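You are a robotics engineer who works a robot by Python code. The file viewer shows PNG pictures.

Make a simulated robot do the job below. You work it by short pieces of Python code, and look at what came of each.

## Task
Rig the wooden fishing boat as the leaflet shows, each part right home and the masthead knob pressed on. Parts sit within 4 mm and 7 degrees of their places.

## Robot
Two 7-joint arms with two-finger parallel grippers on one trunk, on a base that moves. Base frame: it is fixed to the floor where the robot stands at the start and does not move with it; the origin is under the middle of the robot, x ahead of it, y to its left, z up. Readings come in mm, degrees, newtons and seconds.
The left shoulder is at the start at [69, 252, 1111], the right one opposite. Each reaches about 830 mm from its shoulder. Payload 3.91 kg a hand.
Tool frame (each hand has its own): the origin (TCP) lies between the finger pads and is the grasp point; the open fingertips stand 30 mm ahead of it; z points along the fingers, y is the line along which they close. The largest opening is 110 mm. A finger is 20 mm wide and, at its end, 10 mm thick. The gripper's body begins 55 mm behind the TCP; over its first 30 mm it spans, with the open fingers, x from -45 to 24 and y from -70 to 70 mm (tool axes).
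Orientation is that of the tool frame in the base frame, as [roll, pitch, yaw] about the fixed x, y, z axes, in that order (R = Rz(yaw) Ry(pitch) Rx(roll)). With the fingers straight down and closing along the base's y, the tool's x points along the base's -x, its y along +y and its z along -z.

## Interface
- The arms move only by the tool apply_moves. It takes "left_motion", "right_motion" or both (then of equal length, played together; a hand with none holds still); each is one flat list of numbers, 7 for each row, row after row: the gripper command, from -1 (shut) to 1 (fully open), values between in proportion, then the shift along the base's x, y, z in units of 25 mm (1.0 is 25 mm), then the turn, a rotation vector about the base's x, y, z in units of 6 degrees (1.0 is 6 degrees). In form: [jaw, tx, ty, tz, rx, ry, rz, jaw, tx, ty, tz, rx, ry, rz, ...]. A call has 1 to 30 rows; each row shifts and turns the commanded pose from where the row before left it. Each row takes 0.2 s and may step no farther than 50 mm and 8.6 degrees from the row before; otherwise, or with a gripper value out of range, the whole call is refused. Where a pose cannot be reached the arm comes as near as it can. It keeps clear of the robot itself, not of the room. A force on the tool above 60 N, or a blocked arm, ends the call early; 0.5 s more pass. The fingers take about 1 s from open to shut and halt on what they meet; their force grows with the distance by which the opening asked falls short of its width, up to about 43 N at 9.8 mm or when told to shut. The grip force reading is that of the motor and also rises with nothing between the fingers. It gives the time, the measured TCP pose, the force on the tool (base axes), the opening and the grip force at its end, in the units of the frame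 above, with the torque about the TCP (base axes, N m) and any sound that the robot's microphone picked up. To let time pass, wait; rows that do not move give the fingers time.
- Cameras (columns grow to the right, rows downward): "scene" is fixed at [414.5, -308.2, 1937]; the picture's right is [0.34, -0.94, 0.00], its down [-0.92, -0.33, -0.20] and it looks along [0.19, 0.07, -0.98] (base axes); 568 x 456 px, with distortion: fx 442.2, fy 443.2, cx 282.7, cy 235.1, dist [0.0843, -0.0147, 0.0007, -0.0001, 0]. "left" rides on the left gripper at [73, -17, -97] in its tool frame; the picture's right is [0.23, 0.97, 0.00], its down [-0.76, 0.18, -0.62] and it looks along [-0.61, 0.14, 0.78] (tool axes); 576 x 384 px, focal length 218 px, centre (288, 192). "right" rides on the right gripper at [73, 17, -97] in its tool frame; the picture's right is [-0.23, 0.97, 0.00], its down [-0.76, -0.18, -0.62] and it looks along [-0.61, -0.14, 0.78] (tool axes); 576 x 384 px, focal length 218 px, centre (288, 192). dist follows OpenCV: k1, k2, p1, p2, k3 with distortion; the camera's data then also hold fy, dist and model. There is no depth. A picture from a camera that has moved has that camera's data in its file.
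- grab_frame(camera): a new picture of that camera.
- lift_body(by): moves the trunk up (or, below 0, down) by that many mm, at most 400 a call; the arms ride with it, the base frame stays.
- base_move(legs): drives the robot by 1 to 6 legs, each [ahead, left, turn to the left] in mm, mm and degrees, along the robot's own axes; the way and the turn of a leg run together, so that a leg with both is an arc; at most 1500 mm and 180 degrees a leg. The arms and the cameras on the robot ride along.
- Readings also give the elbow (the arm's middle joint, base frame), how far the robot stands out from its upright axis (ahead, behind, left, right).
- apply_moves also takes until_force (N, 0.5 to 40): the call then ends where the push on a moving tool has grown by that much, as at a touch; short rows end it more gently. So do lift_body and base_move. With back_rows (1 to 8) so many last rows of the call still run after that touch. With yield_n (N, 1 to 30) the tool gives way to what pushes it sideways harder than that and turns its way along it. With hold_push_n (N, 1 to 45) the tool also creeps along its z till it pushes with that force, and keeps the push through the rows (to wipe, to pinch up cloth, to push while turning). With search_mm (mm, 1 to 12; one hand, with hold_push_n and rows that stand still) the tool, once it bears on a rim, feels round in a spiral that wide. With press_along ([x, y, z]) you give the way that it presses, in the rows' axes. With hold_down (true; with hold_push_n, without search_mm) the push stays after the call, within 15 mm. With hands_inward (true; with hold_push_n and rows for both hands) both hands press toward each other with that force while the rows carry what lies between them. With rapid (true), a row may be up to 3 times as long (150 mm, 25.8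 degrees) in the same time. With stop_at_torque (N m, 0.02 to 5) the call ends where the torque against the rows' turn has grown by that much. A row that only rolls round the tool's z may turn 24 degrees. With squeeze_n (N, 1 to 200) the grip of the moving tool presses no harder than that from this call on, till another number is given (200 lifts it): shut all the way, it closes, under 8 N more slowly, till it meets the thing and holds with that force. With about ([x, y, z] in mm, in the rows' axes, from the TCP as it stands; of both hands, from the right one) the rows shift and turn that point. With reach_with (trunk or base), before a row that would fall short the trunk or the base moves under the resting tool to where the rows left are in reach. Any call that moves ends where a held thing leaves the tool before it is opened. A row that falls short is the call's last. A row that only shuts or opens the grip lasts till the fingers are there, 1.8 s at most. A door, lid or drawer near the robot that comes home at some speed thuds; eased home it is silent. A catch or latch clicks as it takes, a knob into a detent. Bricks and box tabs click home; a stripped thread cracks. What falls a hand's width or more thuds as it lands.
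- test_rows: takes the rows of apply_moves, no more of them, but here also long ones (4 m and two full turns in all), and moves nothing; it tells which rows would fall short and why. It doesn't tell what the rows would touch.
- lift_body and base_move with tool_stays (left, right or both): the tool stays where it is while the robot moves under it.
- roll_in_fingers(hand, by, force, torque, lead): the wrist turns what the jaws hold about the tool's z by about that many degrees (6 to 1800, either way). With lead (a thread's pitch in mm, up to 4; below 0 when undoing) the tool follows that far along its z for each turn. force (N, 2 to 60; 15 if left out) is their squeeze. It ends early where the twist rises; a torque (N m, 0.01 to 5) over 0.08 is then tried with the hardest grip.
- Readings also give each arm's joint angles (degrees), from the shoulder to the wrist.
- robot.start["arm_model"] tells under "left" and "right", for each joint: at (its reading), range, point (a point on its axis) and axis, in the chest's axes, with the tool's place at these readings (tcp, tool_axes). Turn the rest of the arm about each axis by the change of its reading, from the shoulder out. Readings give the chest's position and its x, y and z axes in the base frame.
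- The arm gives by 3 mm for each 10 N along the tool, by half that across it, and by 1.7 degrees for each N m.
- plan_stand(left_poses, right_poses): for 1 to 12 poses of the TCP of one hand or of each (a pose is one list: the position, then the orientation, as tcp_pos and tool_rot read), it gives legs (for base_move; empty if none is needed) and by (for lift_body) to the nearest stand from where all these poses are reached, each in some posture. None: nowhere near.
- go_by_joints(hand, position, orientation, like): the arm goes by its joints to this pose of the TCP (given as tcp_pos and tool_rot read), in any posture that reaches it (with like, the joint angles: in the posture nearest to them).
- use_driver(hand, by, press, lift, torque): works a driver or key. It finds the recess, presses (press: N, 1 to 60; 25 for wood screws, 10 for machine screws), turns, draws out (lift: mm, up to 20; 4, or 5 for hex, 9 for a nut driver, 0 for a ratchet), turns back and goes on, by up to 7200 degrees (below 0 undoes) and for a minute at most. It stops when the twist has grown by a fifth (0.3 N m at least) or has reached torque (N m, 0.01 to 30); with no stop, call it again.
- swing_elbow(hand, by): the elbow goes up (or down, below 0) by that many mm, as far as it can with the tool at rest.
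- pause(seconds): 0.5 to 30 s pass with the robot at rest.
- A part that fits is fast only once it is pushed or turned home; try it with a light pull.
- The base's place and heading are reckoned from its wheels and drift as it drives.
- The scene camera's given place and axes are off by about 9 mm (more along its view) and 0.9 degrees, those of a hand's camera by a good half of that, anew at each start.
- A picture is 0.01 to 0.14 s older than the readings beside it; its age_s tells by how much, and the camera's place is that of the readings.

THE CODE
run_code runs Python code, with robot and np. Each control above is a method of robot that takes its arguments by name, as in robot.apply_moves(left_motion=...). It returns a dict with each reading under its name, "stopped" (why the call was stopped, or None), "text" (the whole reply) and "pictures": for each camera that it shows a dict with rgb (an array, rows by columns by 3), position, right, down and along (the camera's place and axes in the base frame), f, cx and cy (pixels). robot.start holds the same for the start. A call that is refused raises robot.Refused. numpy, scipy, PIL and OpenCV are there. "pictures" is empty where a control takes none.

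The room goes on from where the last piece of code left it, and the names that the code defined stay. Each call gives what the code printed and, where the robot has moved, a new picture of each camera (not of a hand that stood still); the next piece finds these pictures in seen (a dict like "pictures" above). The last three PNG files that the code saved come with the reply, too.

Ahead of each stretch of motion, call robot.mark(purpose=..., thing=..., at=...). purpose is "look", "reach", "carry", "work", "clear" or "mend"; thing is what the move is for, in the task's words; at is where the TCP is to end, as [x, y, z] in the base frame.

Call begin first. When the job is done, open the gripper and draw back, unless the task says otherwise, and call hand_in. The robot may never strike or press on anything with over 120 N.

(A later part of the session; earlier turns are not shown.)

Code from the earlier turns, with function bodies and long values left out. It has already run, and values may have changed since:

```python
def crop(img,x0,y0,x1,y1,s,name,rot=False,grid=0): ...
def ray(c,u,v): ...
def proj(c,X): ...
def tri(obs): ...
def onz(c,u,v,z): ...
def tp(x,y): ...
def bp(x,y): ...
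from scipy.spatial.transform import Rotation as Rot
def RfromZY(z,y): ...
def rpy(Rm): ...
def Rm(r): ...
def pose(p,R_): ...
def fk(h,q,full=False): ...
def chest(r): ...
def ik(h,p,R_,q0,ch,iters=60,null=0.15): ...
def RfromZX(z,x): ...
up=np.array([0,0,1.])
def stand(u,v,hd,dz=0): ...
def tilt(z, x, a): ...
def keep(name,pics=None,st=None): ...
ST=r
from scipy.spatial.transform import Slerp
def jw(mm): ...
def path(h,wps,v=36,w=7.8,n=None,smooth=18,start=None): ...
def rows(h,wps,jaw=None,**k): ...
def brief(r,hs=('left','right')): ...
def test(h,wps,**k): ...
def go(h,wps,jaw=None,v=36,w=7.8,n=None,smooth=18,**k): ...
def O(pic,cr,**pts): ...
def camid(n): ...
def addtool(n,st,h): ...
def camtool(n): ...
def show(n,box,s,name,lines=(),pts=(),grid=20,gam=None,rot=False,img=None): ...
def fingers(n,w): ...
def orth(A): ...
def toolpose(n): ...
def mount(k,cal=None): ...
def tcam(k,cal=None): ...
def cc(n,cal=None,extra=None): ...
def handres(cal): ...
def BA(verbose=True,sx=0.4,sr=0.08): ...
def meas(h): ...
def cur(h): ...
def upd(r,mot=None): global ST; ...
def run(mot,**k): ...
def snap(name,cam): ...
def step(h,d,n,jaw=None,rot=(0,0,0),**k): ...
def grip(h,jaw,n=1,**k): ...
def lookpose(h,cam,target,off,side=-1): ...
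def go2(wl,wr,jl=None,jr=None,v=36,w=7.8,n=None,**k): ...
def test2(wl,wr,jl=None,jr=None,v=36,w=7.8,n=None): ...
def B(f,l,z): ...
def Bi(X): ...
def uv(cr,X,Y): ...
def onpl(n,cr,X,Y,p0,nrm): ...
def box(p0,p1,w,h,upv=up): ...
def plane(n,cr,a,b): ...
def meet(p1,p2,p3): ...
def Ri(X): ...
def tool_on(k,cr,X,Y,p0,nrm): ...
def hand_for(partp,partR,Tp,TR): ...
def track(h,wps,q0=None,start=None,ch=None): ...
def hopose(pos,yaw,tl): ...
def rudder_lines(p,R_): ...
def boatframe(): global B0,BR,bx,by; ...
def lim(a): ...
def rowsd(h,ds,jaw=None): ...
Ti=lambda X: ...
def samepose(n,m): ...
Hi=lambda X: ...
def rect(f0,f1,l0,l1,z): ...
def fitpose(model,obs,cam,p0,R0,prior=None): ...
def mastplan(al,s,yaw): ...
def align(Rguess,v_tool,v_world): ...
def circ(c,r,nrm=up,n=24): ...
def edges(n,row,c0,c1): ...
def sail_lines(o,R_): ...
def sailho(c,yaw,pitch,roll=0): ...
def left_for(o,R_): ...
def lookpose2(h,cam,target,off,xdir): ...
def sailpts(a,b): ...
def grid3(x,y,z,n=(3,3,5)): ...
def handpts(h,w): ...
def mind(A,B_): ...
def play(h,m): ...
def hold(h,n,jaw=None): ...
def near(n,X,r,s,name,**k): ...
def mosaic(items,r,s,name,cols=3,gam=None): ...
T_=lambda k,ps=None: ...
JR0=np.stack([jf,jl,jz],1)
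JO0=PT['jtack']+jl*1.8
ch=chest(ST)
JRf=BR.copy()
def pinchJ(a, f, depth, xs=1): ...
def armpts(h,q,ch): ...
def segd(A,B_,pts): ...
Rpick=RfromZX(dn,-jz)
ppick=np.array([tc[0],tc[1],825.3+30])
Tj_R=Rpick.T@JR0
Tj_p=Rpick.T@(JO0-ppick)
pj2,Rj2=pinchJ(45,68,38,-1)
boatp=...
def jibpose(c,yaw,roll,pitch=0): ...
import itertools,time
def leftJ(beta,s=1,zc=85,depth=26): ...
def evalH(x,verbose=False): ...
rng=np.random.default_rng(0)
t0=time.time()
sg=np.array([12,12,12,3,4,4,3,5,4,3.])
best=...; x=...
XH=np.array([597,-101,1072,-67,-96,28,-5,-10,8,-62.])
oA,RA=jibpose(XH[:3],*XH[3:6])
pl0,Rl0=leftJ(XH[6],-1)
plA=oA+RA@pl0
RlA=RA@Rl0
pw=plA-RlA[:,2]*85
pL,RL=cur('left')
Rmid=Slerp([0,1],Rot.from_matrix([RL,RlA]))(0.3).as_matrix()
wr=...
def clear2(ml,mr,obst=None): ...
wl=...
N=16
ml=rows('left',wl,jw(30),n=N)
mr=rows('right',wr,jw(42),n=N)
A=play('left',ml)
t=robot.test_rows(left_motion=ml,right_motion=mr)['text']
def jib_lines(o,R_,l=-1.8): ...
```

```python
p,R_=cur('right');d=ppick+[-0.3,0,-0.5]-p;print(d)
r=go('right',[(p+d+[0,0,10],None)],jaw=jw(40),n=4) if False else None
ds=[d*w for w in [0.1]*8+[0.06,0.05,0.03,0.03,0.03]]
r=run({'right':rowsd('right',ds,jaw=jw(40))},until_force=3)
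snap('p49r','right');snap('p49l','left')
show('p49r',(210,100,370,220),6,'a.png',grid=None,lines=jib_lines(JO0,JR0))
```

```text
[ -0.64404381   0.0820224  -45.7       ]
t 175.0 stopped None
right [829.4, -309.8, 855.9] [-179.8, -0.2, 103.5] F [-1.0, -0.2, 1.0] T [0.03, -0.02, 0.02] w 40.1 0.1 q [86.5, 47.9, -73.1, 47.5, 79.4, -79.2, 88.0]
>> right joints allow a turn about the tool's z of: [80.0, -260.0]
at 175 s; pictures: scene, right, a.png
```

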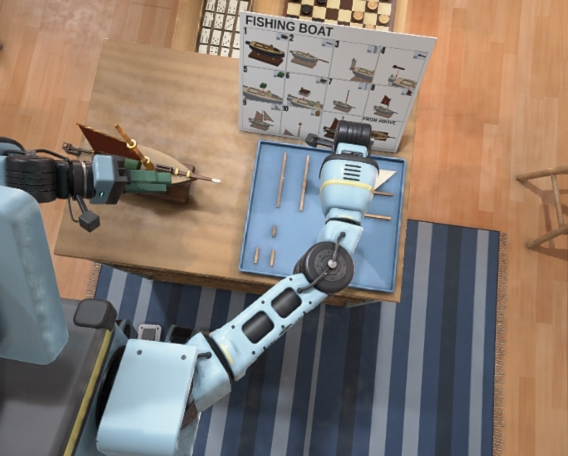

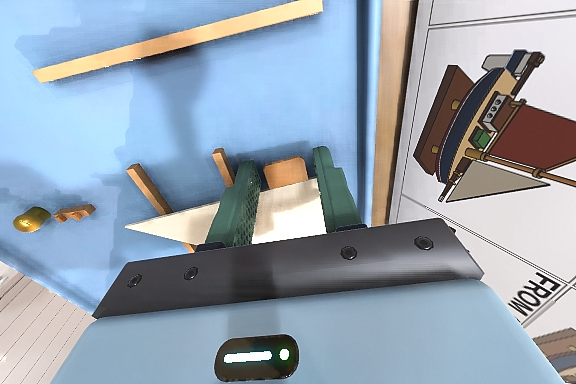

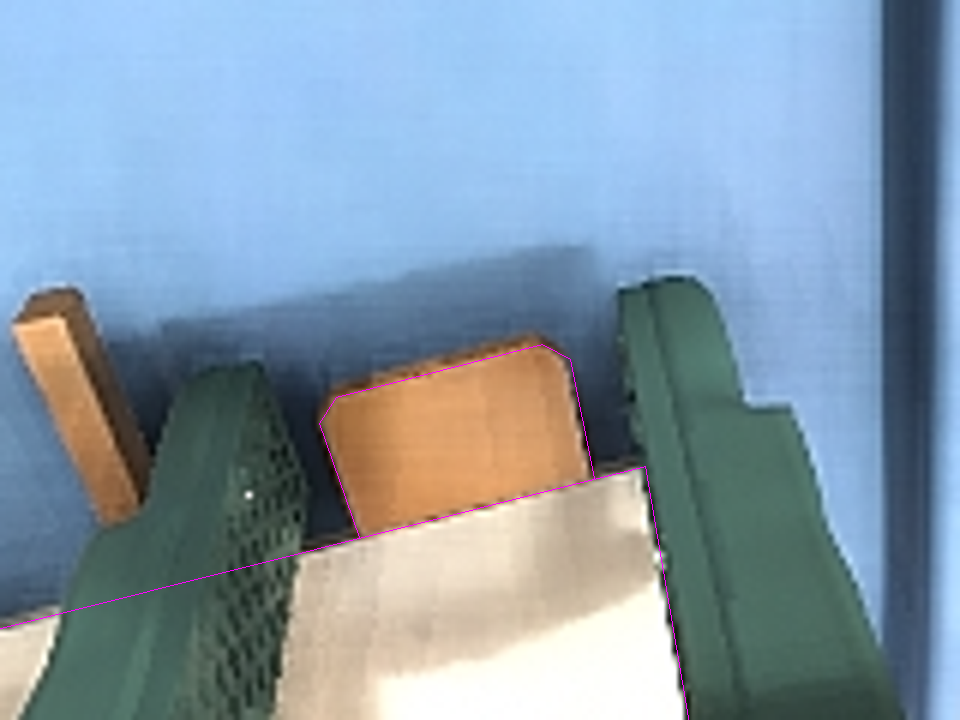

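```python
r=grip('right',-1,squeeze_n=25)
snap('p50r','right')
robot.mark(purpose='carry',thing='jib',at=hand_for(oA,RA,Tj_p,Tj_R)[0].tolist())
if 25<ST['right_gripper_width'] <31 if 'right_gripper_width' in ST else False:
    r=run({'right':rowsd('right',[[0,0,2],[0,0,6],[-2,0,12],[-4,0,15]])})
    snap('p51r','right');snap('p51l','left')
else: print([k for k in ST if k.startswith('right')])
show('p50r',(110,100,370,260),4,'a.png',grid=None,lines=jib_lines(JO0,JR0))
```

```text
t 176.0 stopped None
right [829.0, -309.4, 855.9] [179.9, -0.1, 103.5] F [1.9, 0.9, 2.6] T [-0.03, -0.02, 0.0] w 27.7 22.3 q [86.3, 48.3, -73.1, 48.2, 79.2, -78.9, 88.3]
>> right joints allow a turn about the tool's z of: [80.0, -260.0]
t 177.3 stopped None
right [821.9, -312.3, 889.4] [179.9, -0.2, 103.5] F [0.3, 0.2, -0.7] T [0.01, -0.02, 0.03] w 27.7 22.6 q [88.7, 52.0, -73.9, 54.9, 80.2, -82.2, 91.4]
>> right joints allow a turn about the tool's z of: [80.0, -260.0]
at 177 s; pictures: scene, right, a.png
```

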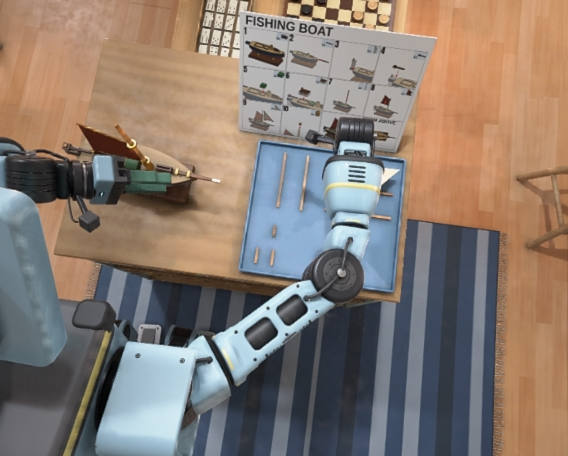

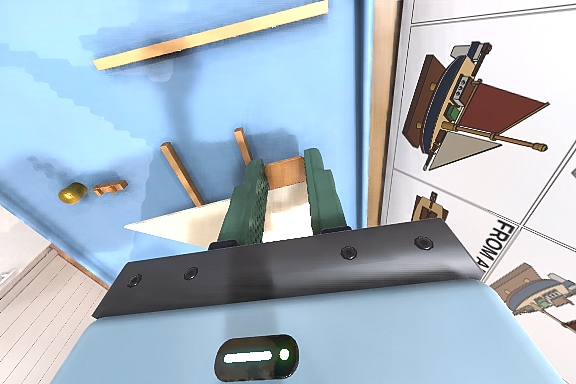

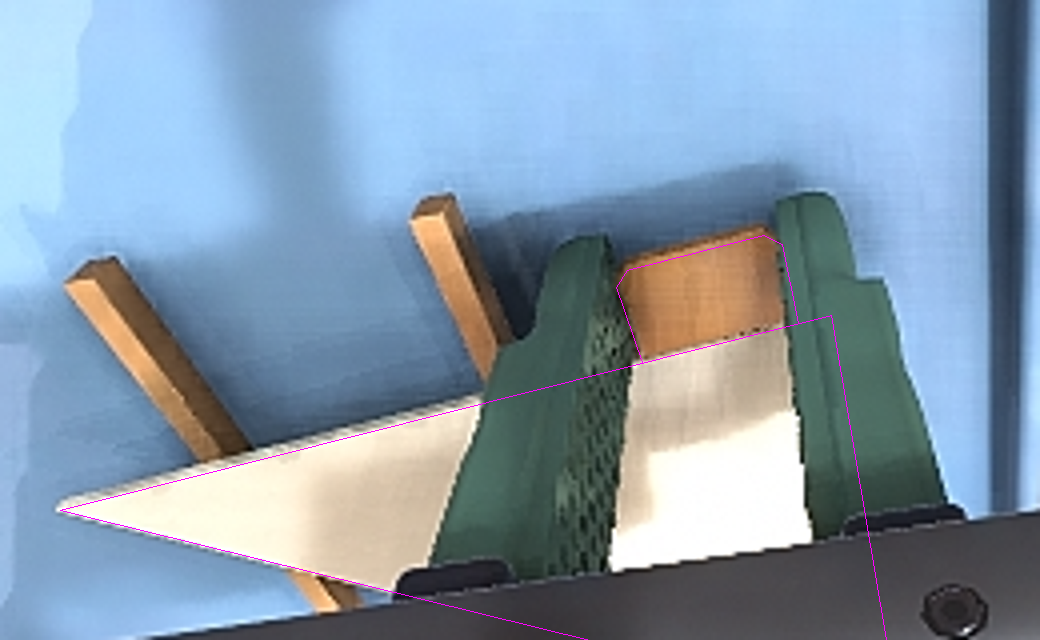

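```python
tp,tR=toolpose('p50r');Tj_R=tR.T@JR0;Tj_p=tR.T@(JO0-tp)
p1,R1=hand_for(oA,RA,Tj_p,Tj_R);print(p1.round(),R1.round(2))
jibp=np.array([[f,0,z] for f in np.linspace(0,148,9) for z in np.linspace(0,139,9) if f/148+z/139<=1.001]+[[6,0,-19],[35,0,-19]])
la,lb=np.array([861,-24,822.]),np.array([944,-440,822.]);lu=(lb-la)/np.linalg.norm(lb-la);lh=np.cross(up,lu);lv=np.cos(np.radians(30))*up+np.sin(np.radians(30))*lh
leafp=np.array([la+lu*s+lv*t for s in np.linspace(0,424,22) for t in np.linspace(0,300,16)]);print(lh.round(2))
Rc=cur('right')[1]
wr=[(np.array([745,-290,985.]),Slerp([0,1],Rot.from_matrix([Rc,R1]))(0.25).as_matrix()),(p1,R1)]
mr=rows('right',wr,v=28,w=6.5)
pL,RL=cur('left');hl=handpts('left',30)@RL.T+pL
for p,R_,w in play('right',mr):
    jp=(jibp@Tj_R.T+Tj_p)@R_.T+p;hr=handpts('right',30)@R_.T+p
    print(p.round(),'leaf',round(mind(jp,leafp)),'zmin',round(jp[:,2].min()),'left',round(mind(np.vstack([jp,hr]),hl)),'boat',round(mind(jp,boatp)))
print(robot.test_rows(right_motion=mr)['text'])
```

```text
[ 541. -126. 1108.] [[-0.9  -0.31 -0.32]
 [-0.43  0.76  0.48]
 [ 0.09  0.57 -0.82]]
[ 0.98  0.2  -0.  ]
[ 817. -309.  897.] leaf 80 zmin 867 left 295 boat 257
[ 803. -306.  914.] leaf 88 zmin 880 left 277 boat 245
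[ 786. -301.  935.] leaf 99 zmin 897 left 259 boat 231
[ 770. -297.  955.] leaf 108 zmin 914 left 245 boat 217
[ 753. -291.  974.] leaf 119 zmin 930 left 231 boat 204
[ 737. -283.  989.] leaf 127 zmin 942 left 215 boat 189
[ 721. -270. 1000.] leaf 133 zmin 951 left 197 boat 173
[ 705. -257. 1009.] leaf 139 zmin 959 left 184 boat 159
[ 689. -245. 1019.] leaf 147 zmin 968 left 174 boat 148
[ 673. -232. 1029.] leaf 157 zmin 978 left 169 boat 141
[ 657. -219. 1038.] leaf 167 zmin 985 left 167 boat 134
[ 641. -206. 1048.] leaf 180 zmin 990 left 148 boat 131
[ 625. -193. 1058.] leaf 195 zmin 995 left 132 boat 125
[ 609. -180. 1067.] leaf 211 zmin 1000 left 120 boat 120
[ 593. -167. 1077.] leaf 230 zmin 1006 left 111 boat 118
[ 577. -154. 1087.] leaf 250 zmin 1012 left 97 boat 117
[ 561. -141. 1096.] leaf 271 zmin 1018 left 83 boat 123
[ 547. -130. 1105.] leaf 292 zmin 1024 left 70 boat 132
[ 541. -126. 1108.] leaf 301 zmin 1026 left 60 boat 137
every row is in reach
at 177 s; pictures: scene
```

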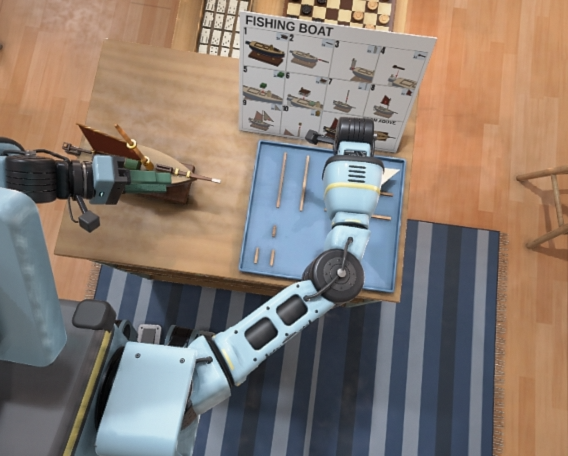

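```python
r=run({'right':mr})
snap('p52r','right');snap('p52l','left');snap('p52s','scene')
tp,tR=toolpose('p52r');oJ=tp+tR@Tj_p;RJ=tR@Tj_R
show('p52l',(160,0,420,260),4,'a.png',grid=None,lines=jib_lines(oJ,RJ))
show('p52r',(110,100,370,260),4,'b.png',grid=None,lines=jib_lines(oJ,RJ))
show('p52s',(140,130,300,280),6,'c.png',grid=None,lines=jib_lines(oJ,RJ))
```

```text
t 181.5 stopped None
right [540.8, -125.5, 1107.6] [144.8, -5.5, -154.1] F [-0.5, -0.3, -0.2] T [0.04, 0.0, 0.04] w 27.7 22.3 q [92.3, 76.7, -58.0, 123.8, 126.5, -87.4, 39.1]
>> right joints allow a turn about the tool's z of: [130.0, -220.0]
at 181 s; pictures: scene, right, a.png, b.png, c.png
```

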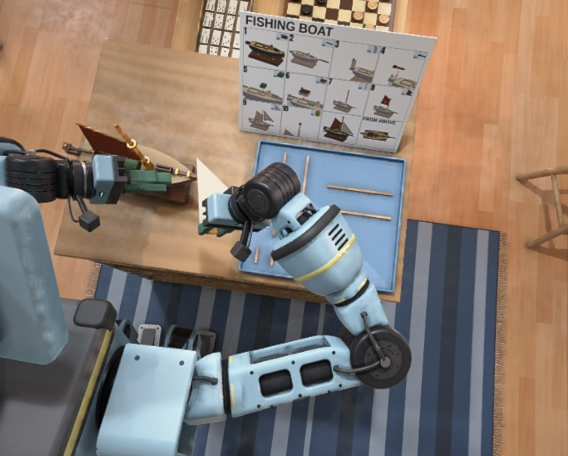

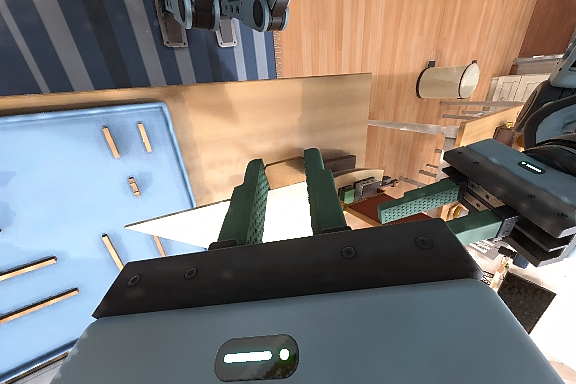

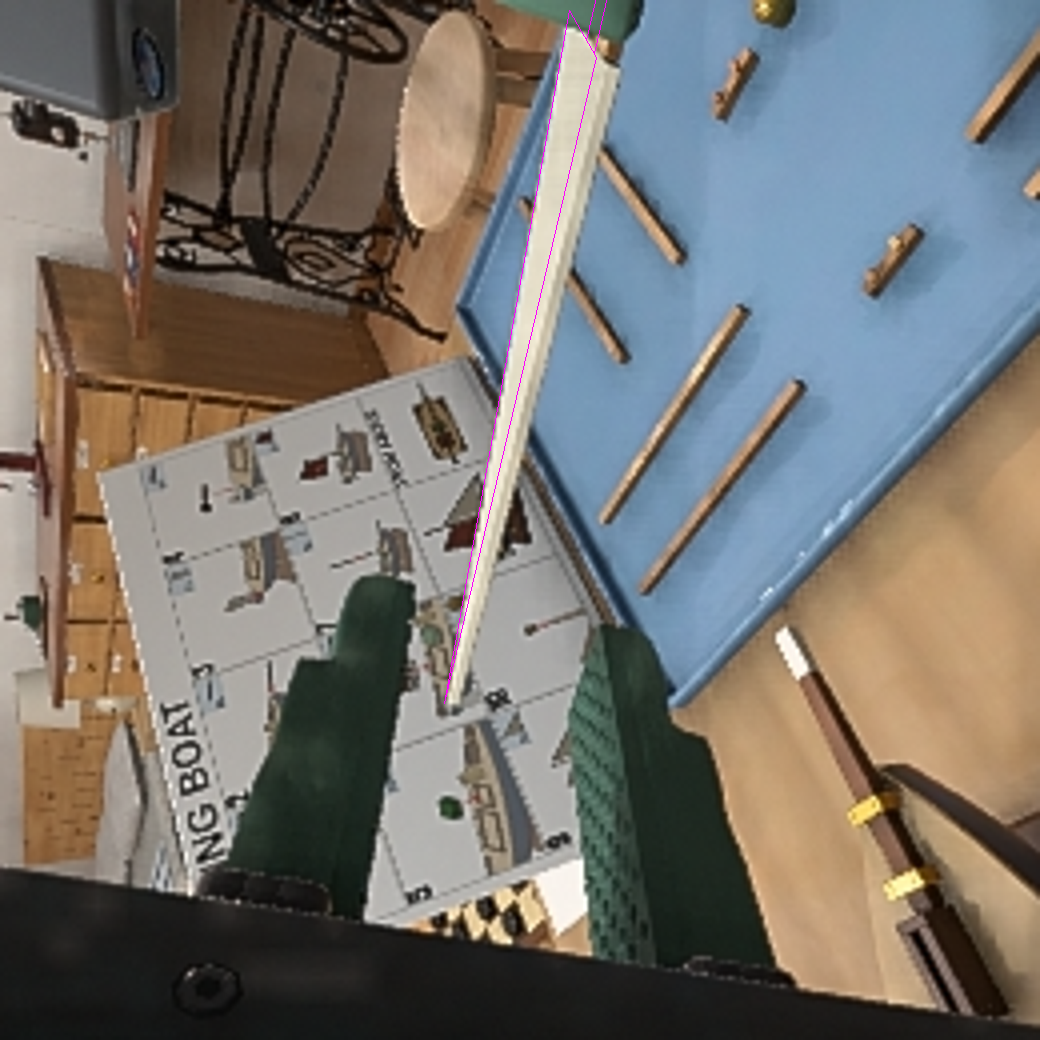

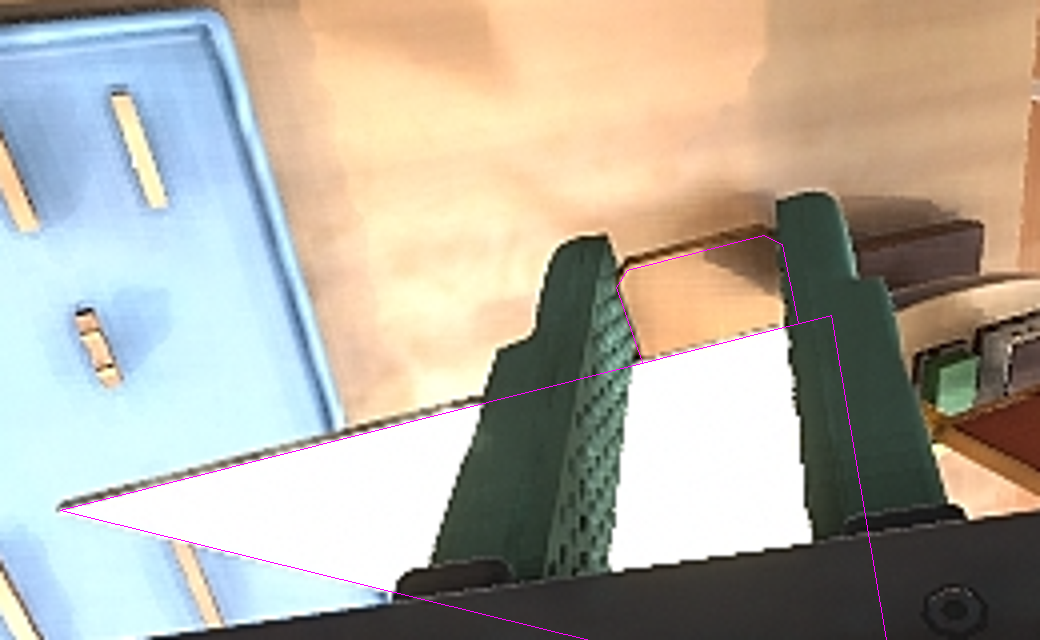

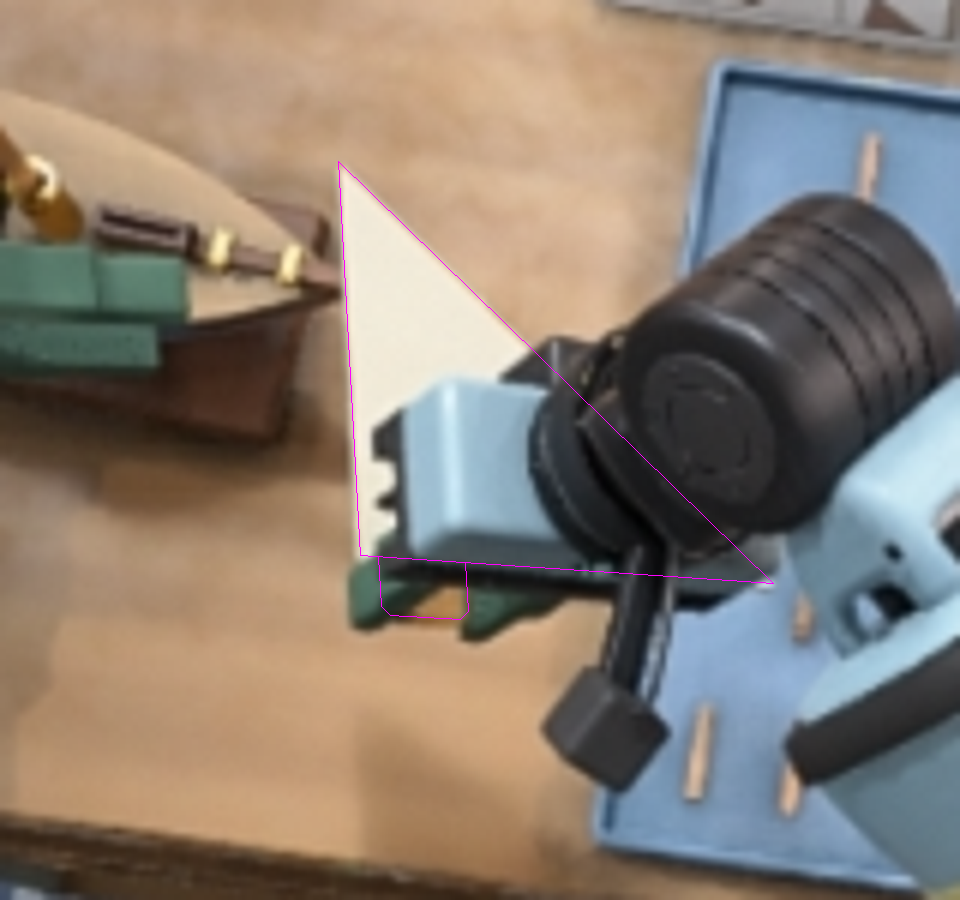

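```python
tl,tRl=toolpose('p52l')
# offset of the model in the left tool frame, from the luff's edges in the picture
cr=(160,0,4)
Jl_p=tRl.T@(oJ-tl);Jl_R=tRl.T@RJ;print(Jl_p.round(1),Jl_R.round(3))
for X,Y in [(590,58),(618,68),(447,700),(459,704),(567,27)]:
    print((Jl_R.T@(tool_on('l',cr,X,Y,Jl_p+(Jl_R@[148,0,0] if X==567 else 0),Jl_R[:,0])-Jl_p)).round(1))
```

```text
[82.6 -1.  80.9] [[ 0.085  0.001 -0.996]
 [ 0.003  1.     0.001]
 [ 0.996 -0.003  0.085]]
[-0.  -2.7  0.4]
[0.  2.1 0.5]
[ -0.   -1.3 137.6]
[ -0.    2.  138.1]
[148.   -1.6   3.6]
at 181 s; pictures: none, as the robot has not moved
```

```python
pL,RL=cur('left')
tgt=pL+RL@np.array([-2,-1.0,85])
robot.mark(purpose='reach',thing='jib',at=tgt.tolist())
r=go('left',[(tgt,None)],jaw=jw(20),v=24)
snap('p53l','left');snap('p53r','right')
tp,tR=toolpose('p53r');oJ=tp+tR@Tj_p;RJ=tR@Tj_R
show('p53l',(200,0,400,240),4,'a.png',grid=None,lines=jib_lines(oJ,RJ)+jib_lines(oJ,RJ,1.8))
tl,tRl=toolpose('p53l');Jl_p=tRl.T@(oJ-tl);Jl_R=tRl.T@RJ;print(Jl_p.round(1),Jl_R.round(3))
```

```text
t 183.2 stopped None
left [614.0, -51.3, 1090.6] [-118.5, -3.0, -149.7] F [0.5, -0.2, -0.6] T [-0.03, -0.01, -0.03] w 19.8 0.0 q [91.9, 3.8, -75.4, 101.7, 52.2, -48.2, 118.1]
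>> left joints allow a turn about the tool's z of: [290.0, -80.0]
[84.7  0.8 -3.4] [[ 0.086  0.001 -0.996]
 [ 0.001  1.     0.001]
 [ 0.996 -0.001  0.086]]
at 183 s; pictures: scene, left, a.png
```

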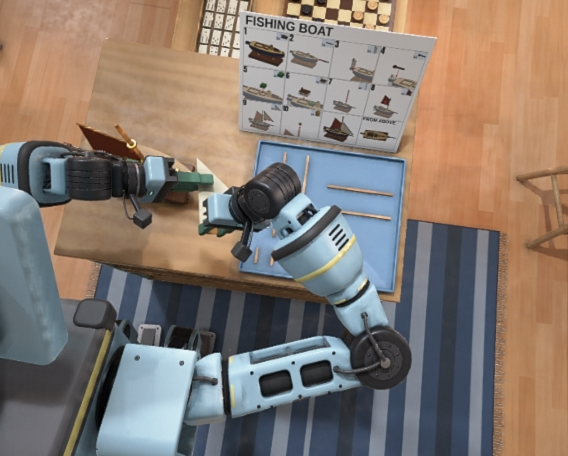

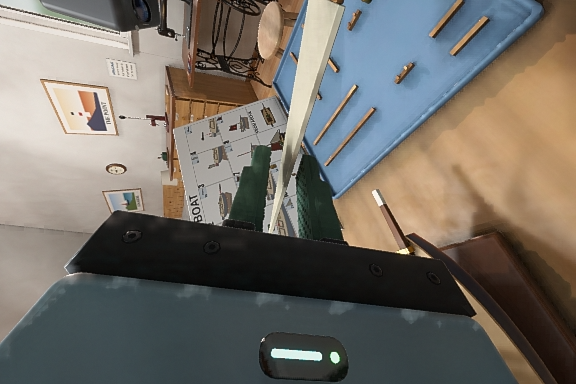

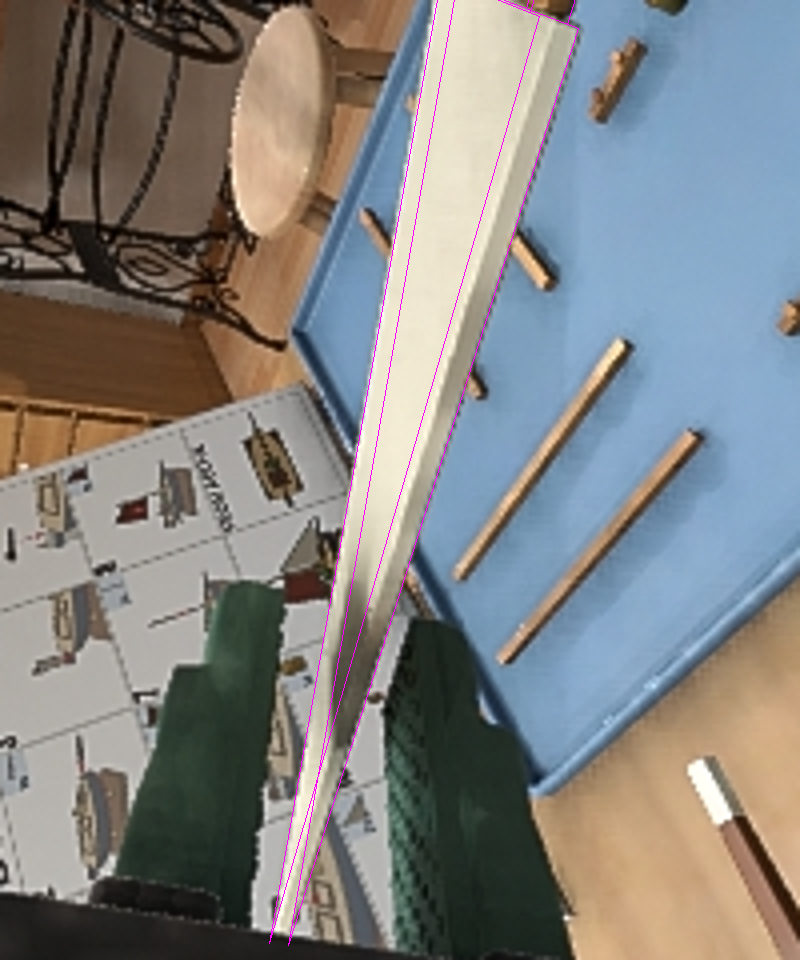

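```python
pL,RL=cur('left')
r=run({'left':rowsd('left',[RL@[0,0.7,0]],jaw=jw(8))+hold('left',1,-1)},squeeze_n=200)
snap('p54l','left');snap('p54r','right')
tp,tR=toolpose('p54r');oJ=tp+tR@Tj_p;RJ=tR@Tj_R
tl,tRl=toolpose('p54l');Jl_p=tRl.T@(oJ-tl);Jl_R=tRl.T@RJ;print(Jl_p.round(1),Jl_R.round(3))
show('p54l',(200,0,400,240),4,'a.png',grid=None,lines=jib_lines(oJ,RJ)+jib_lines(oJ,RJ,1.8))
Jl_p[1]=0;Jl_R=align(Jl_R) if False else RfromZX([Jl_R[0,2],0,Jl_R[2,2]],[Jl_R[0,0],0,Jl_R[2,0]])
oB,RB=jibpose(XH[:3],XH[9],XH[7],XH[8]);plB,RlB=hand_for(oB,RB,Jl_p,Jl_R)
p2=oB+RB@pj2;R2=RB@Rj2;p2pre=p2-R2[:,2]*65
pR,RR=cur('right');print(pR.round(),p2pre.round(),p2.round(),R2.round(2),plB.round())
```

```text
t 184.3 stopped None
left [614.5, -50.2, 1088.9] [-118.3, -2.9, -149.7] F [0.3, 0.3, -0.4] T [-0.14, -0.12, 0.04] w 1.9 43.1 q [91.7, 3.9, -75.4, 101.8, 51.8, -47.9, 118.0]
>> left joints allow a turn about the tool's z of: [290.0, -80.0]
[84.3 -0.3 -4.2] [[ 0.086 -0.    -0.996]
 [ 0.005  1.    -0.   ]
 [ 0.996 -0.005  0.086]]
[ 541. -126. 1108.] [ 643. -163. 1127.] [ 612. -121. 1088.] [[-0.17  0.86 -0.48]
 [ 0.59  0.48  0.65]
 [ 0.79 -0.17 -0.59]] [ 584.  -65. 1111.]
at 184 s; pictures: scene, left, a.png
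```

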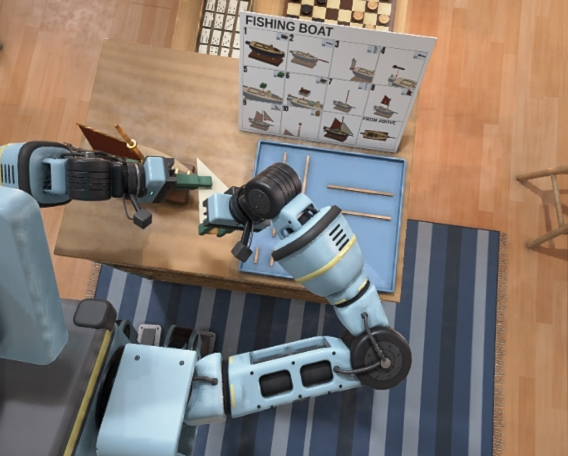

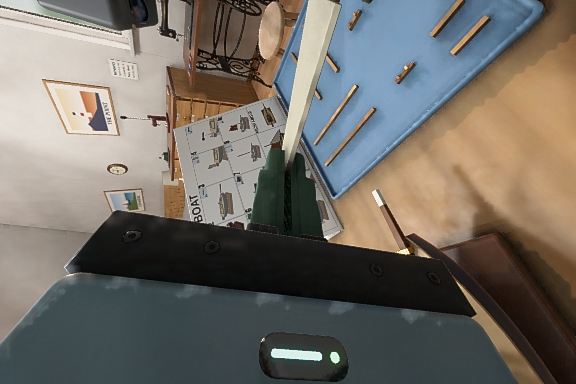

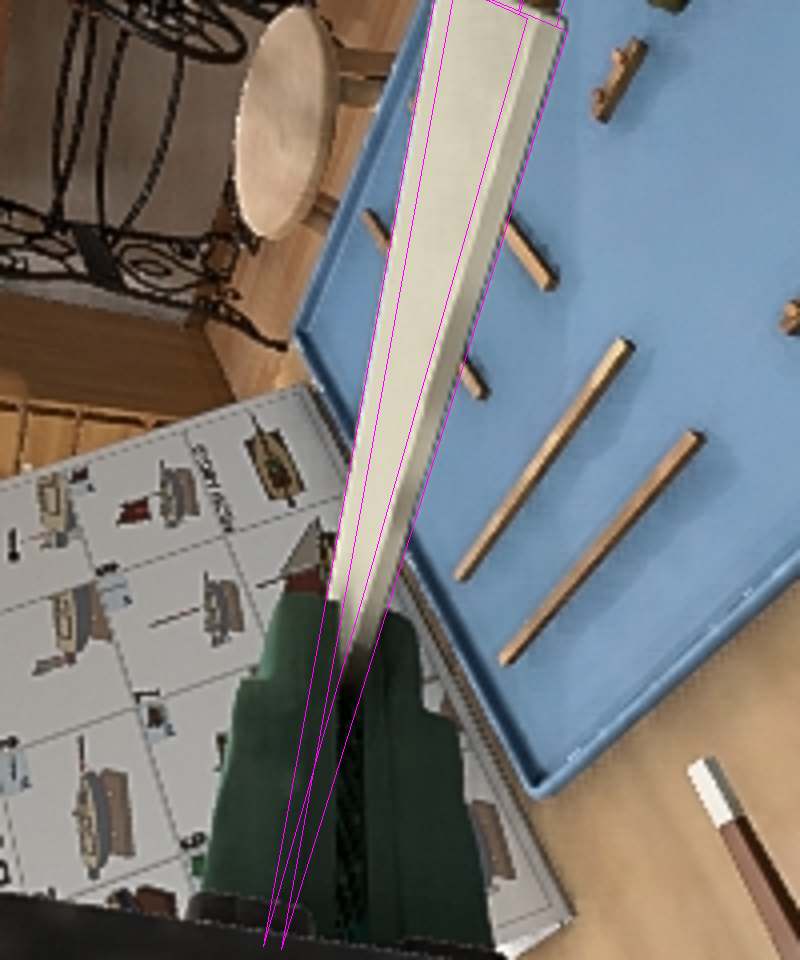

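```python
pL,RL=cur('left');pR,RR=cur('right')
sl=lambda A,B_,t:Slerp([0,1],Rot.from_matrix([A,B_]))(t).as_matrix()
jibd=np.array([[f,0,z] for f in np.linspace(0,148,20) for z in np.linspace(0,139,19) if f/148+z/139<=1.001]+[[f,0,z] for f in(6,20,35) for z in(-10,-19)])
p0r=pR-RR[:,2]*18
ml=hold('left',3)+rows('left',[(plB,RlB)],n=14,start=(pL,RL))
mr=hold('right',1,jw(40))+rowsd('right',[-RR[:,2]*5,-RR[:,2]*13],jaw=jw(40))+rows('right',[(np.array([580,-160,1140.]),sl(RR,R2,0.4)),(p2pre,R2)],jaw=jw(30),n=14,start=(p0r,RR))
for (p,R_,w),(pr,Rr,wr_) in zip(play('left',ml),play('right',mr)):
    jp=(jibd@Jl_R.T+Jl_p)@R_.T+p;hl=handpts('left',2)@R_.T+p;hr=handpts('right',wr_)@Rr.T+pr
    print(pr.round(),'R-jib',round(mind(hr,jp)),'R-L',round(mind(hr,hl)),'L-boat',round(mind(hl,boatp)),'jib-boat',round(mind(jp,boatp)))
print(robot.test_rows(left_motion=ml,right_motion=mr)['text'])
```

```text
[ 541. -126. 1108.] R-jib 6 R-L 36 L-boat 57 jib-boat 138
[ 543. -128. 1112.] R-jib 6 R-L 39 L-boat 57 jib-boat 138
[ 547. -134. 1123.] R-jib 11 R-L 49 L-boat 57 jib-boat 138
[ 549. -136. 1124.] R-jib 16 R-L 49 L-boat 59 jib-boat 138
[ 555. -140. 1127.] R-jib 27 R-L 59 L-boat 61 jib-boat 140
[ 562. -146. 1130.] R-jib 40 R-L 60 L-boat 61 jib-boat 141
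[ 568. -151. 1134.] R-jib 52 R-L 54 L-boat 61 jib-boat 142
[ 575. -156. 1137.] R-jib 59 R-L 52 L-boat 60 jib-boat 143
[ 582. -160. 1139.] R-jib 58 R-L 49 L-boat 59 jib-boat 142
[ 591. -161. 1138.] R-jib 51 R-L 44 L-boat 59 jib-boat 142
[ 599. -161. 1136.] R-jib 41 R-L 40 L-boat 59 jib-boat 140
[ 607. -161. 1134.] R-jib 32 R-L 38 L-boat 60 jib-boat 137
[ 616. -162. 1132.] R-jib 26 R-L 35 L-boat 61 jib-boat 133
[ 624. -162. 1131.] R-jib 25 R-L 39 L-boat 62 jib-boat 129
[ 633. -163. 1129.] R-jib 27 R-L 47 L-boat 64 jib-boat 125
[ 640. -163. 1127.] R-jib 31 R-L 52 L-boat 67 jib-boat 123
[ 643. -163. 1127.] R-jib 34 R-L 54 L-boat 68 jib-boat 122
every row is in reach
at 184 s; pictures: scene
```

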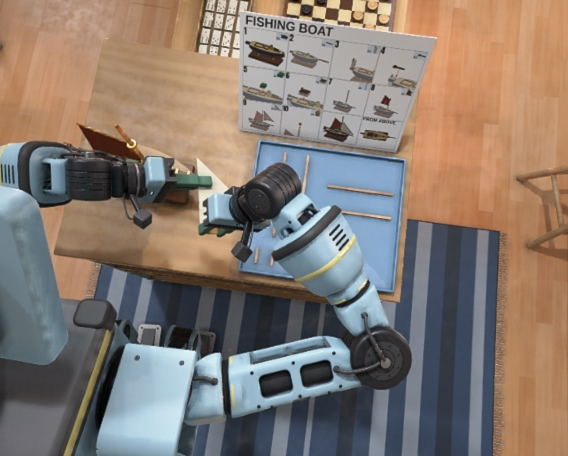

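```python
robot.mark(purpose='reach',thing='jib',at=p2.tolist())
r=run({'left':ml,'right':mr})
snap('p55l','left');snap('p55r','right');snap('p55s','scene')
tl,tRl=toolpose('p55l');oJ=tl+tRl@Jl_p;RJ=tRl@Jl_R
show('p55l',(200,0,400,240),4,'a.png',grid=None,lines=jib_lines(oJ,RJ)+jib_lines(oJ,RJ,1.8))
show('p55r',(180,0,400,260),4,'b.png',grid=None,lines=jib_lines(oJ,RJ)+jib_lines(oJ,RJ,1.8))
tp,tR=toolpose('p55r');print((tR.T@(oJ+RJ@pj2-tp)).round(1),(tR.T@RJ@Rj2).round(3))
```

```text
t 188.4 stopped None
left [582.8, -64.6, 1113.1] [-105.8, 79.8, -166.8] F [-0.3, 0.9, 0.1] T [-0.01, 0.02, 0.0] w 2.0 42.3 q [94.1, 7.9, -88.8, 109.6, -0.6, -27.4, 85.2]
right [644.4, -162.7, 1126.7] [-164.3, -51.9, 106.7] F [0.2, -0.1, 0.0] T [0.02, 0.0, 0.0] w 29.9 0.1 q [99.3, 68.5, -68.7, 90.6, 140.6, -98.5, 110.0]
>> left joints allow a turn about the tool's z of: [160.0, -170.0]
>> right joints allow a turn about the tool's z of: [70.0, -290.0]
[ 0.2 -3.3 65.7] [[ 1.    -0.003 -0.005]
 [ 0.003  1.    -0.002]
 [ 0.005  0.002  1.   ]]
at 188 s; pictures: scene, right, left, a.png, b.png
```

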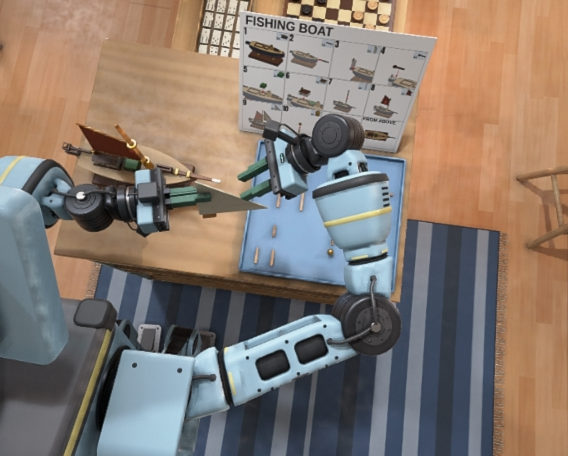

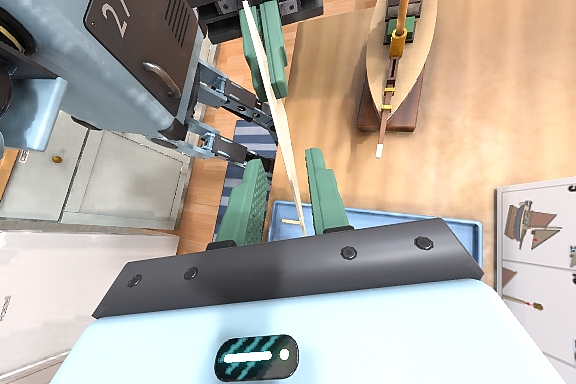

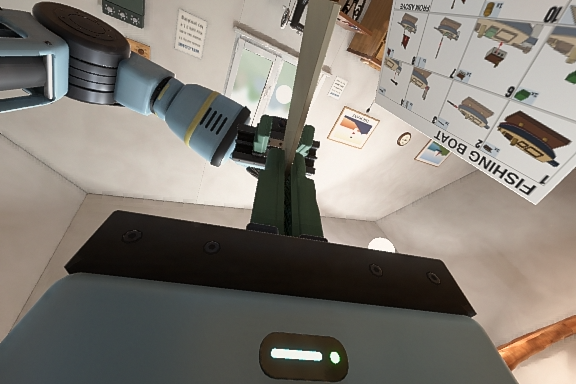

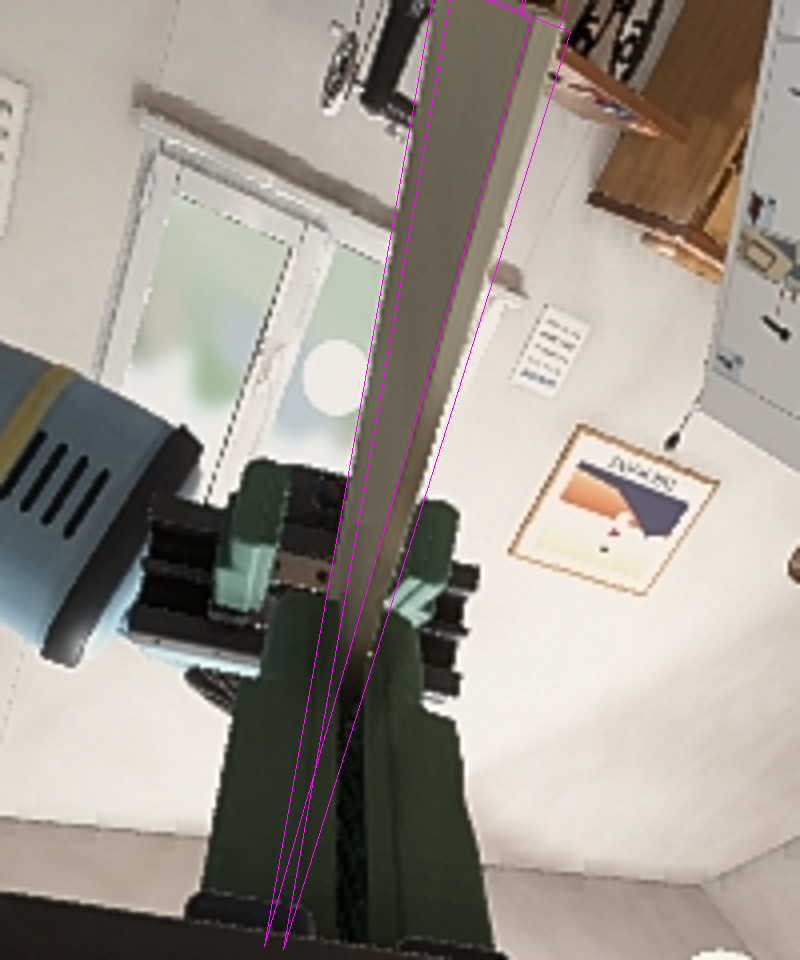

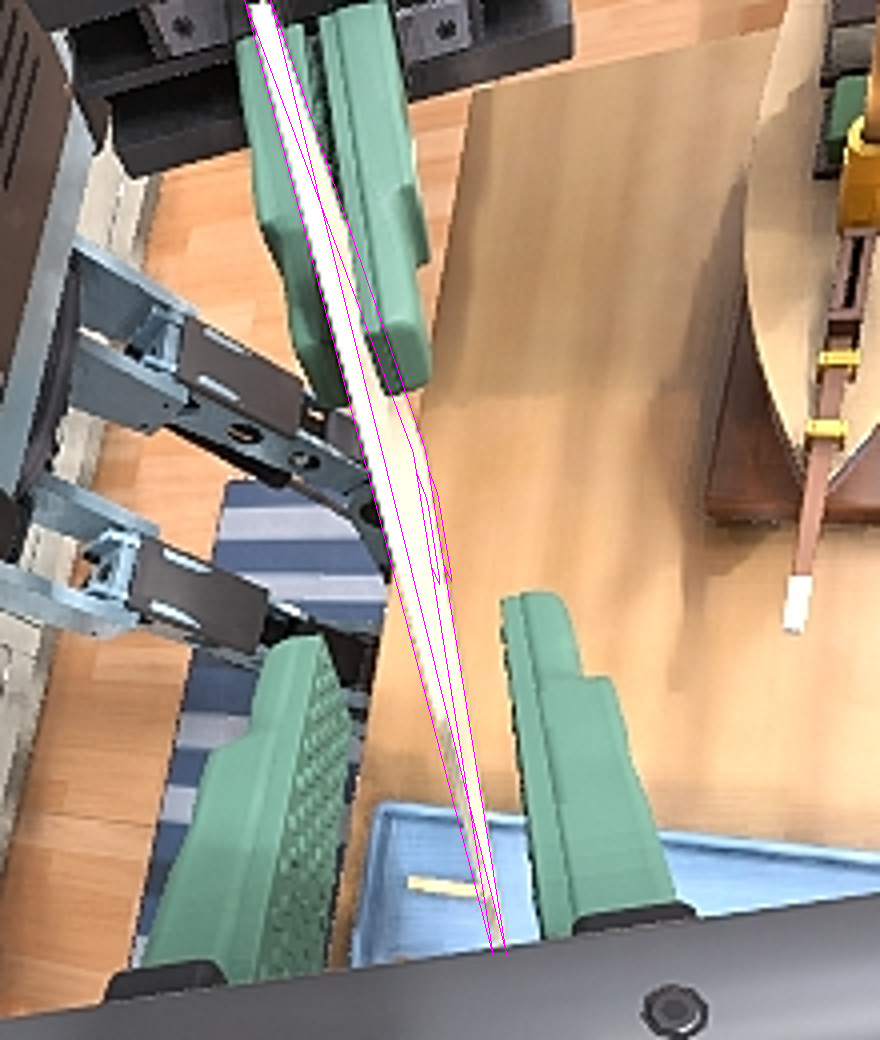

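```python
pR,RR=cur('right')
r=go('right',[(pR+RR@[0,-3.0,30],None),(pR+RR@[0,-3.0,65.5],None)],jaw=jw(20),v=22)
snap('p56r','right');snap('p56l','left')
tl,tRl=toolpose('p56l');oJ=tl+tRl@Jl_p;RJ=tRl@Jl_R
show('p56r',(180,0,400,260),4,'b.png',grid=None,lines=jib_lines(oJ,RJ)+jib_lines(oJ,RJ,1.8))
tp,tR=toolpose('p56r');print((tR.T@(oJ+RJ@pj2-tp)).round(1),(tR.T@RJ@Rj2).round(3))
```

```text
t 189.8 stopped None
right [608.0, -121.9, 1088.2] [-164.3, -51.8, 106.7] F [-0.1, -0.2, -0.6] T [-0.04, 0.02, 0.03] w 19.7 0.0 q [94.2, 70.0, -69.7, 102.3, 138.9, -87.6, 111.8]
>> right joints allow a turn about the tool's z of: [60.0, -300.0]
[ 0.2  0.9 -0.2] [[ 1.    -0.005 -0.003]
 [ 0.005  1.    -0.004]
 [ 0.003  0.004  1.   ]]
at 190 s; pictures: scene, right, b.png
```

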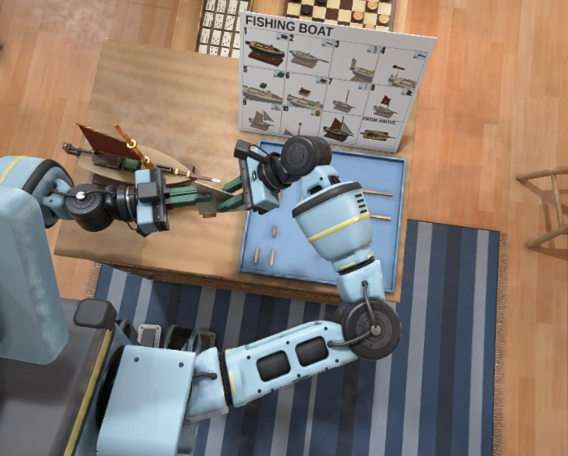

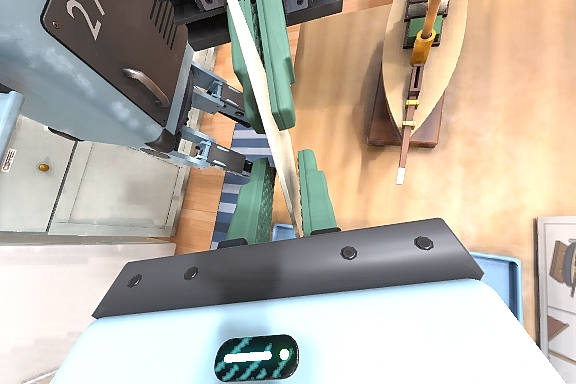

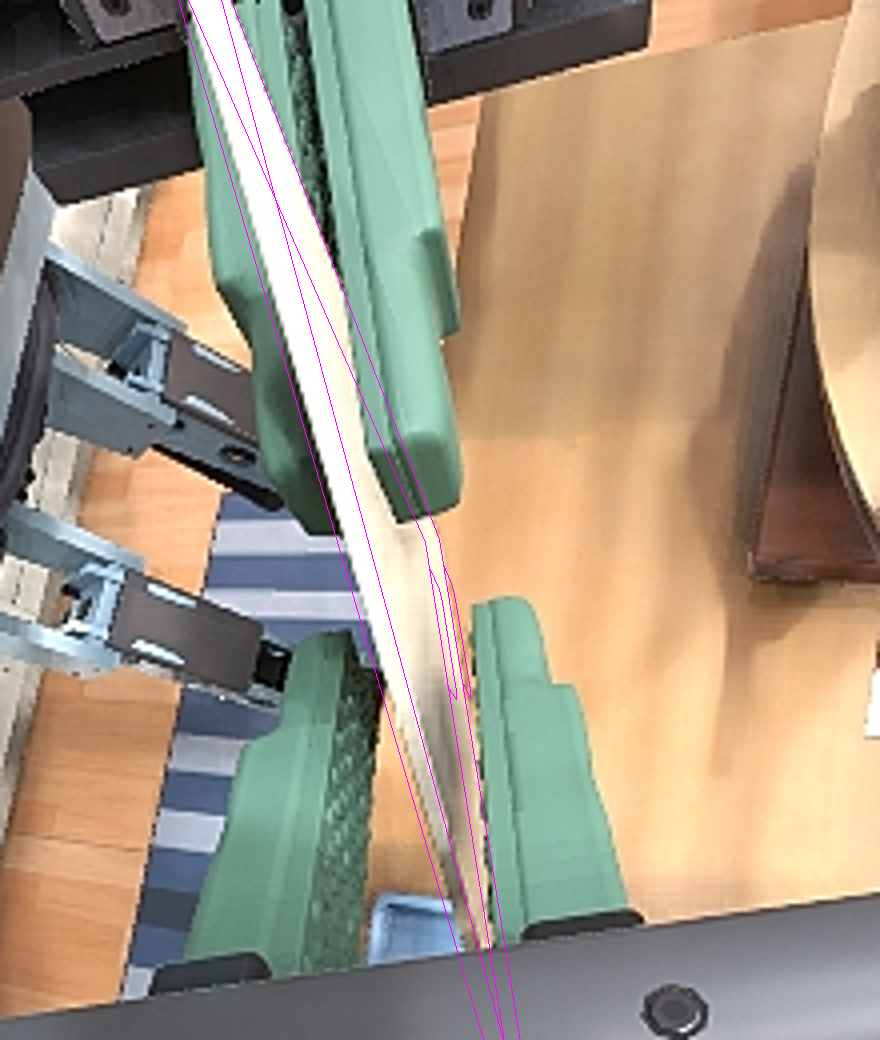

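```python
pR,RR=cur('right')
r=run({'right':rowsd('right',[RR@[0,1.1,0]],jaw=jw(8))+hold('right',1,-1)},squeeze_n=200)
snap('p57l','left');snap('p57r','right')
tl,tRl=toolpose('p57l');oJ=tl+tRl@Jl_p;RJ=tRl@Jl_R
tp,tR=toolpose('p57r');Jr_p=tR.T@(oJ-tp);Jr_R=tR.T@RJ;print(Jr_p.round(1),Jr_R.round(3))
show('p57r',(180,0,400,260),4,'b.png',grid=None,lines=jib_lines(oJ,RJ)+jib_lines(oJ,RJ,1.8))
pL,RL=cur('left');ql=np.array(ST['left_joint angles']);ch=chest(ST)
ang=lambda A,B_:np.degrees(np.linalg.norm(Rot.from_matrix(A@B_.T).as_rotvec()))
tg=np.array([B(37,0,937),B(0,0,1145),B(0,0,1165),B(160,0,940),B(-117,0,960)])
for cam in [(430,160,1090),(440,200,1120),(440,120,1060),(460,220,1060)]:
  for xd in [(-0.5,-0.87,0),(-0.45,-0.8,-0.4)]:
    p,R_=lookpose2('left',np.array(cam,float),B(10,0,1050),20,np.array(xd))
    q,e,m,el=ik('left',p,R_,np.array([90,14,-70,116,56,-53,120.]),ch,40)
    print(cam,xd,p.round(),'turn',round(ang(R_,RL)),'m',round(m),round(e),q.round(),'boat',round(mind(handpts('left',110)@R_.T+p,boatp)),proj(tcam('l'),(tg-p)@R_).round().tolist())
```

```text
t 190.8 stopped None
right [610.7, -122.2, 1087.5] [-164.0, -51.9, 106.6] F [-0.3, -0.6, 0.0] T [-0.03, -0.03, 0.03] w 2.2 43.1 q [94.1, 69.7, -69.8, 101.8, 138.8, -87.9, 111.7]
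>> right joints allow a turn about the tool's z of: [60.0, -300.0]
[-5.3 -0.4 93.4] [[-0.704 -0.003  0.71 ]
 [-0.004  1.     0.   ]
 [-0.71  -0.003 -0.704]]
(430, 160, 1090) (-0.5, -0.87, 0) [ 554.  168. 1055.] turn 88 m 6 0 [ 43.  28. -46. 138.  15. -51. 116.] boat 57 [[365.0, 112.0], [161.0, 109.0], [135.0, 104.0], [367.0, 10.0], [341.0, 245.0]]
(430, 160, 1090) (-0.45, -0.8, -0.4) [ 557.  170. 1071.] turn 70 m 4 0 [ 64.  35. -59. 140.  18. -61. 112.] boat 55 [[359.0, 69.0], [174.0, 152.0], [152.0, 158.0], [321.0, -33.0], [388.0, 209.0]]
(440, 200, 1120) (-0.5, -0.87, 0) [ 559.  188. 1070.] turn 89 m 8 0 [ 58.  40. -49. 136.  41. -46. 115.] boat 48 [[352.0, 115.0], [164.0, 106.0], [137.0, 101.0], [342.0, 35.0], [348.0, 238.0]]
(440, 200, 1120) (-0.45, -0.8, -0.4) [ 564.  188. 1085.] turn 72 m 9 0 [ 76.  43. -61. 135.  45. -50. 105.] boat 53 [[347.0, 80.0], [175.0, 147.0], [151.0, 152.0], [307.0, 5.0], [390.0, 202.0]]
(440, 120, 1060) (-0.5, -0.87, 0) [ 564.  148. 1039.] turn 88 m 10 0 [ 32.  17. -47. 134.  -9. -46. 118.] boat 48 [[384.0, 113.0], [155.0, 106.0], [129.0, 100.0], [407.0, -20.0], [334.0, 257.0]]
(440, 120, 1060) (-0.45, -0.8, -0.4) [ 565.  151. 1056.] turn 71 m 7 0 [ 55.  25. -61. 137.  -6. -66. 113.] boat 46 [[378.0, 56.0], [170.0, 155.0], [148.0, 161.0], [344.0, -91.0], [389.0, 220.0]]
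(460, 220, 1060) (-0.5, -0.87, 0) [ 584.  189. 1038.] turn 82 m 21 0 [ 59.  44. -60. 123.  46. -13. 101.] boat 32 [[371.0, 121.0], [160.0, 101.0], [134.0, 95.0], [365.0, 44.0], [356.0, 264.0]]
(460, 220, 1060) (-0.45, -0.8, -0.4) [ 586.  191. 1055.] turn 61 m 18 0 [ 70.  46. -65. 126.  41. -22.  92.] boat 17 [[369.0, 75.0], [170.0, 146.0], [149.0, 151.0], [332.0, 2.0], [410.0, 221.0]]
at 191 s; pictures: scene, right, b.png
```

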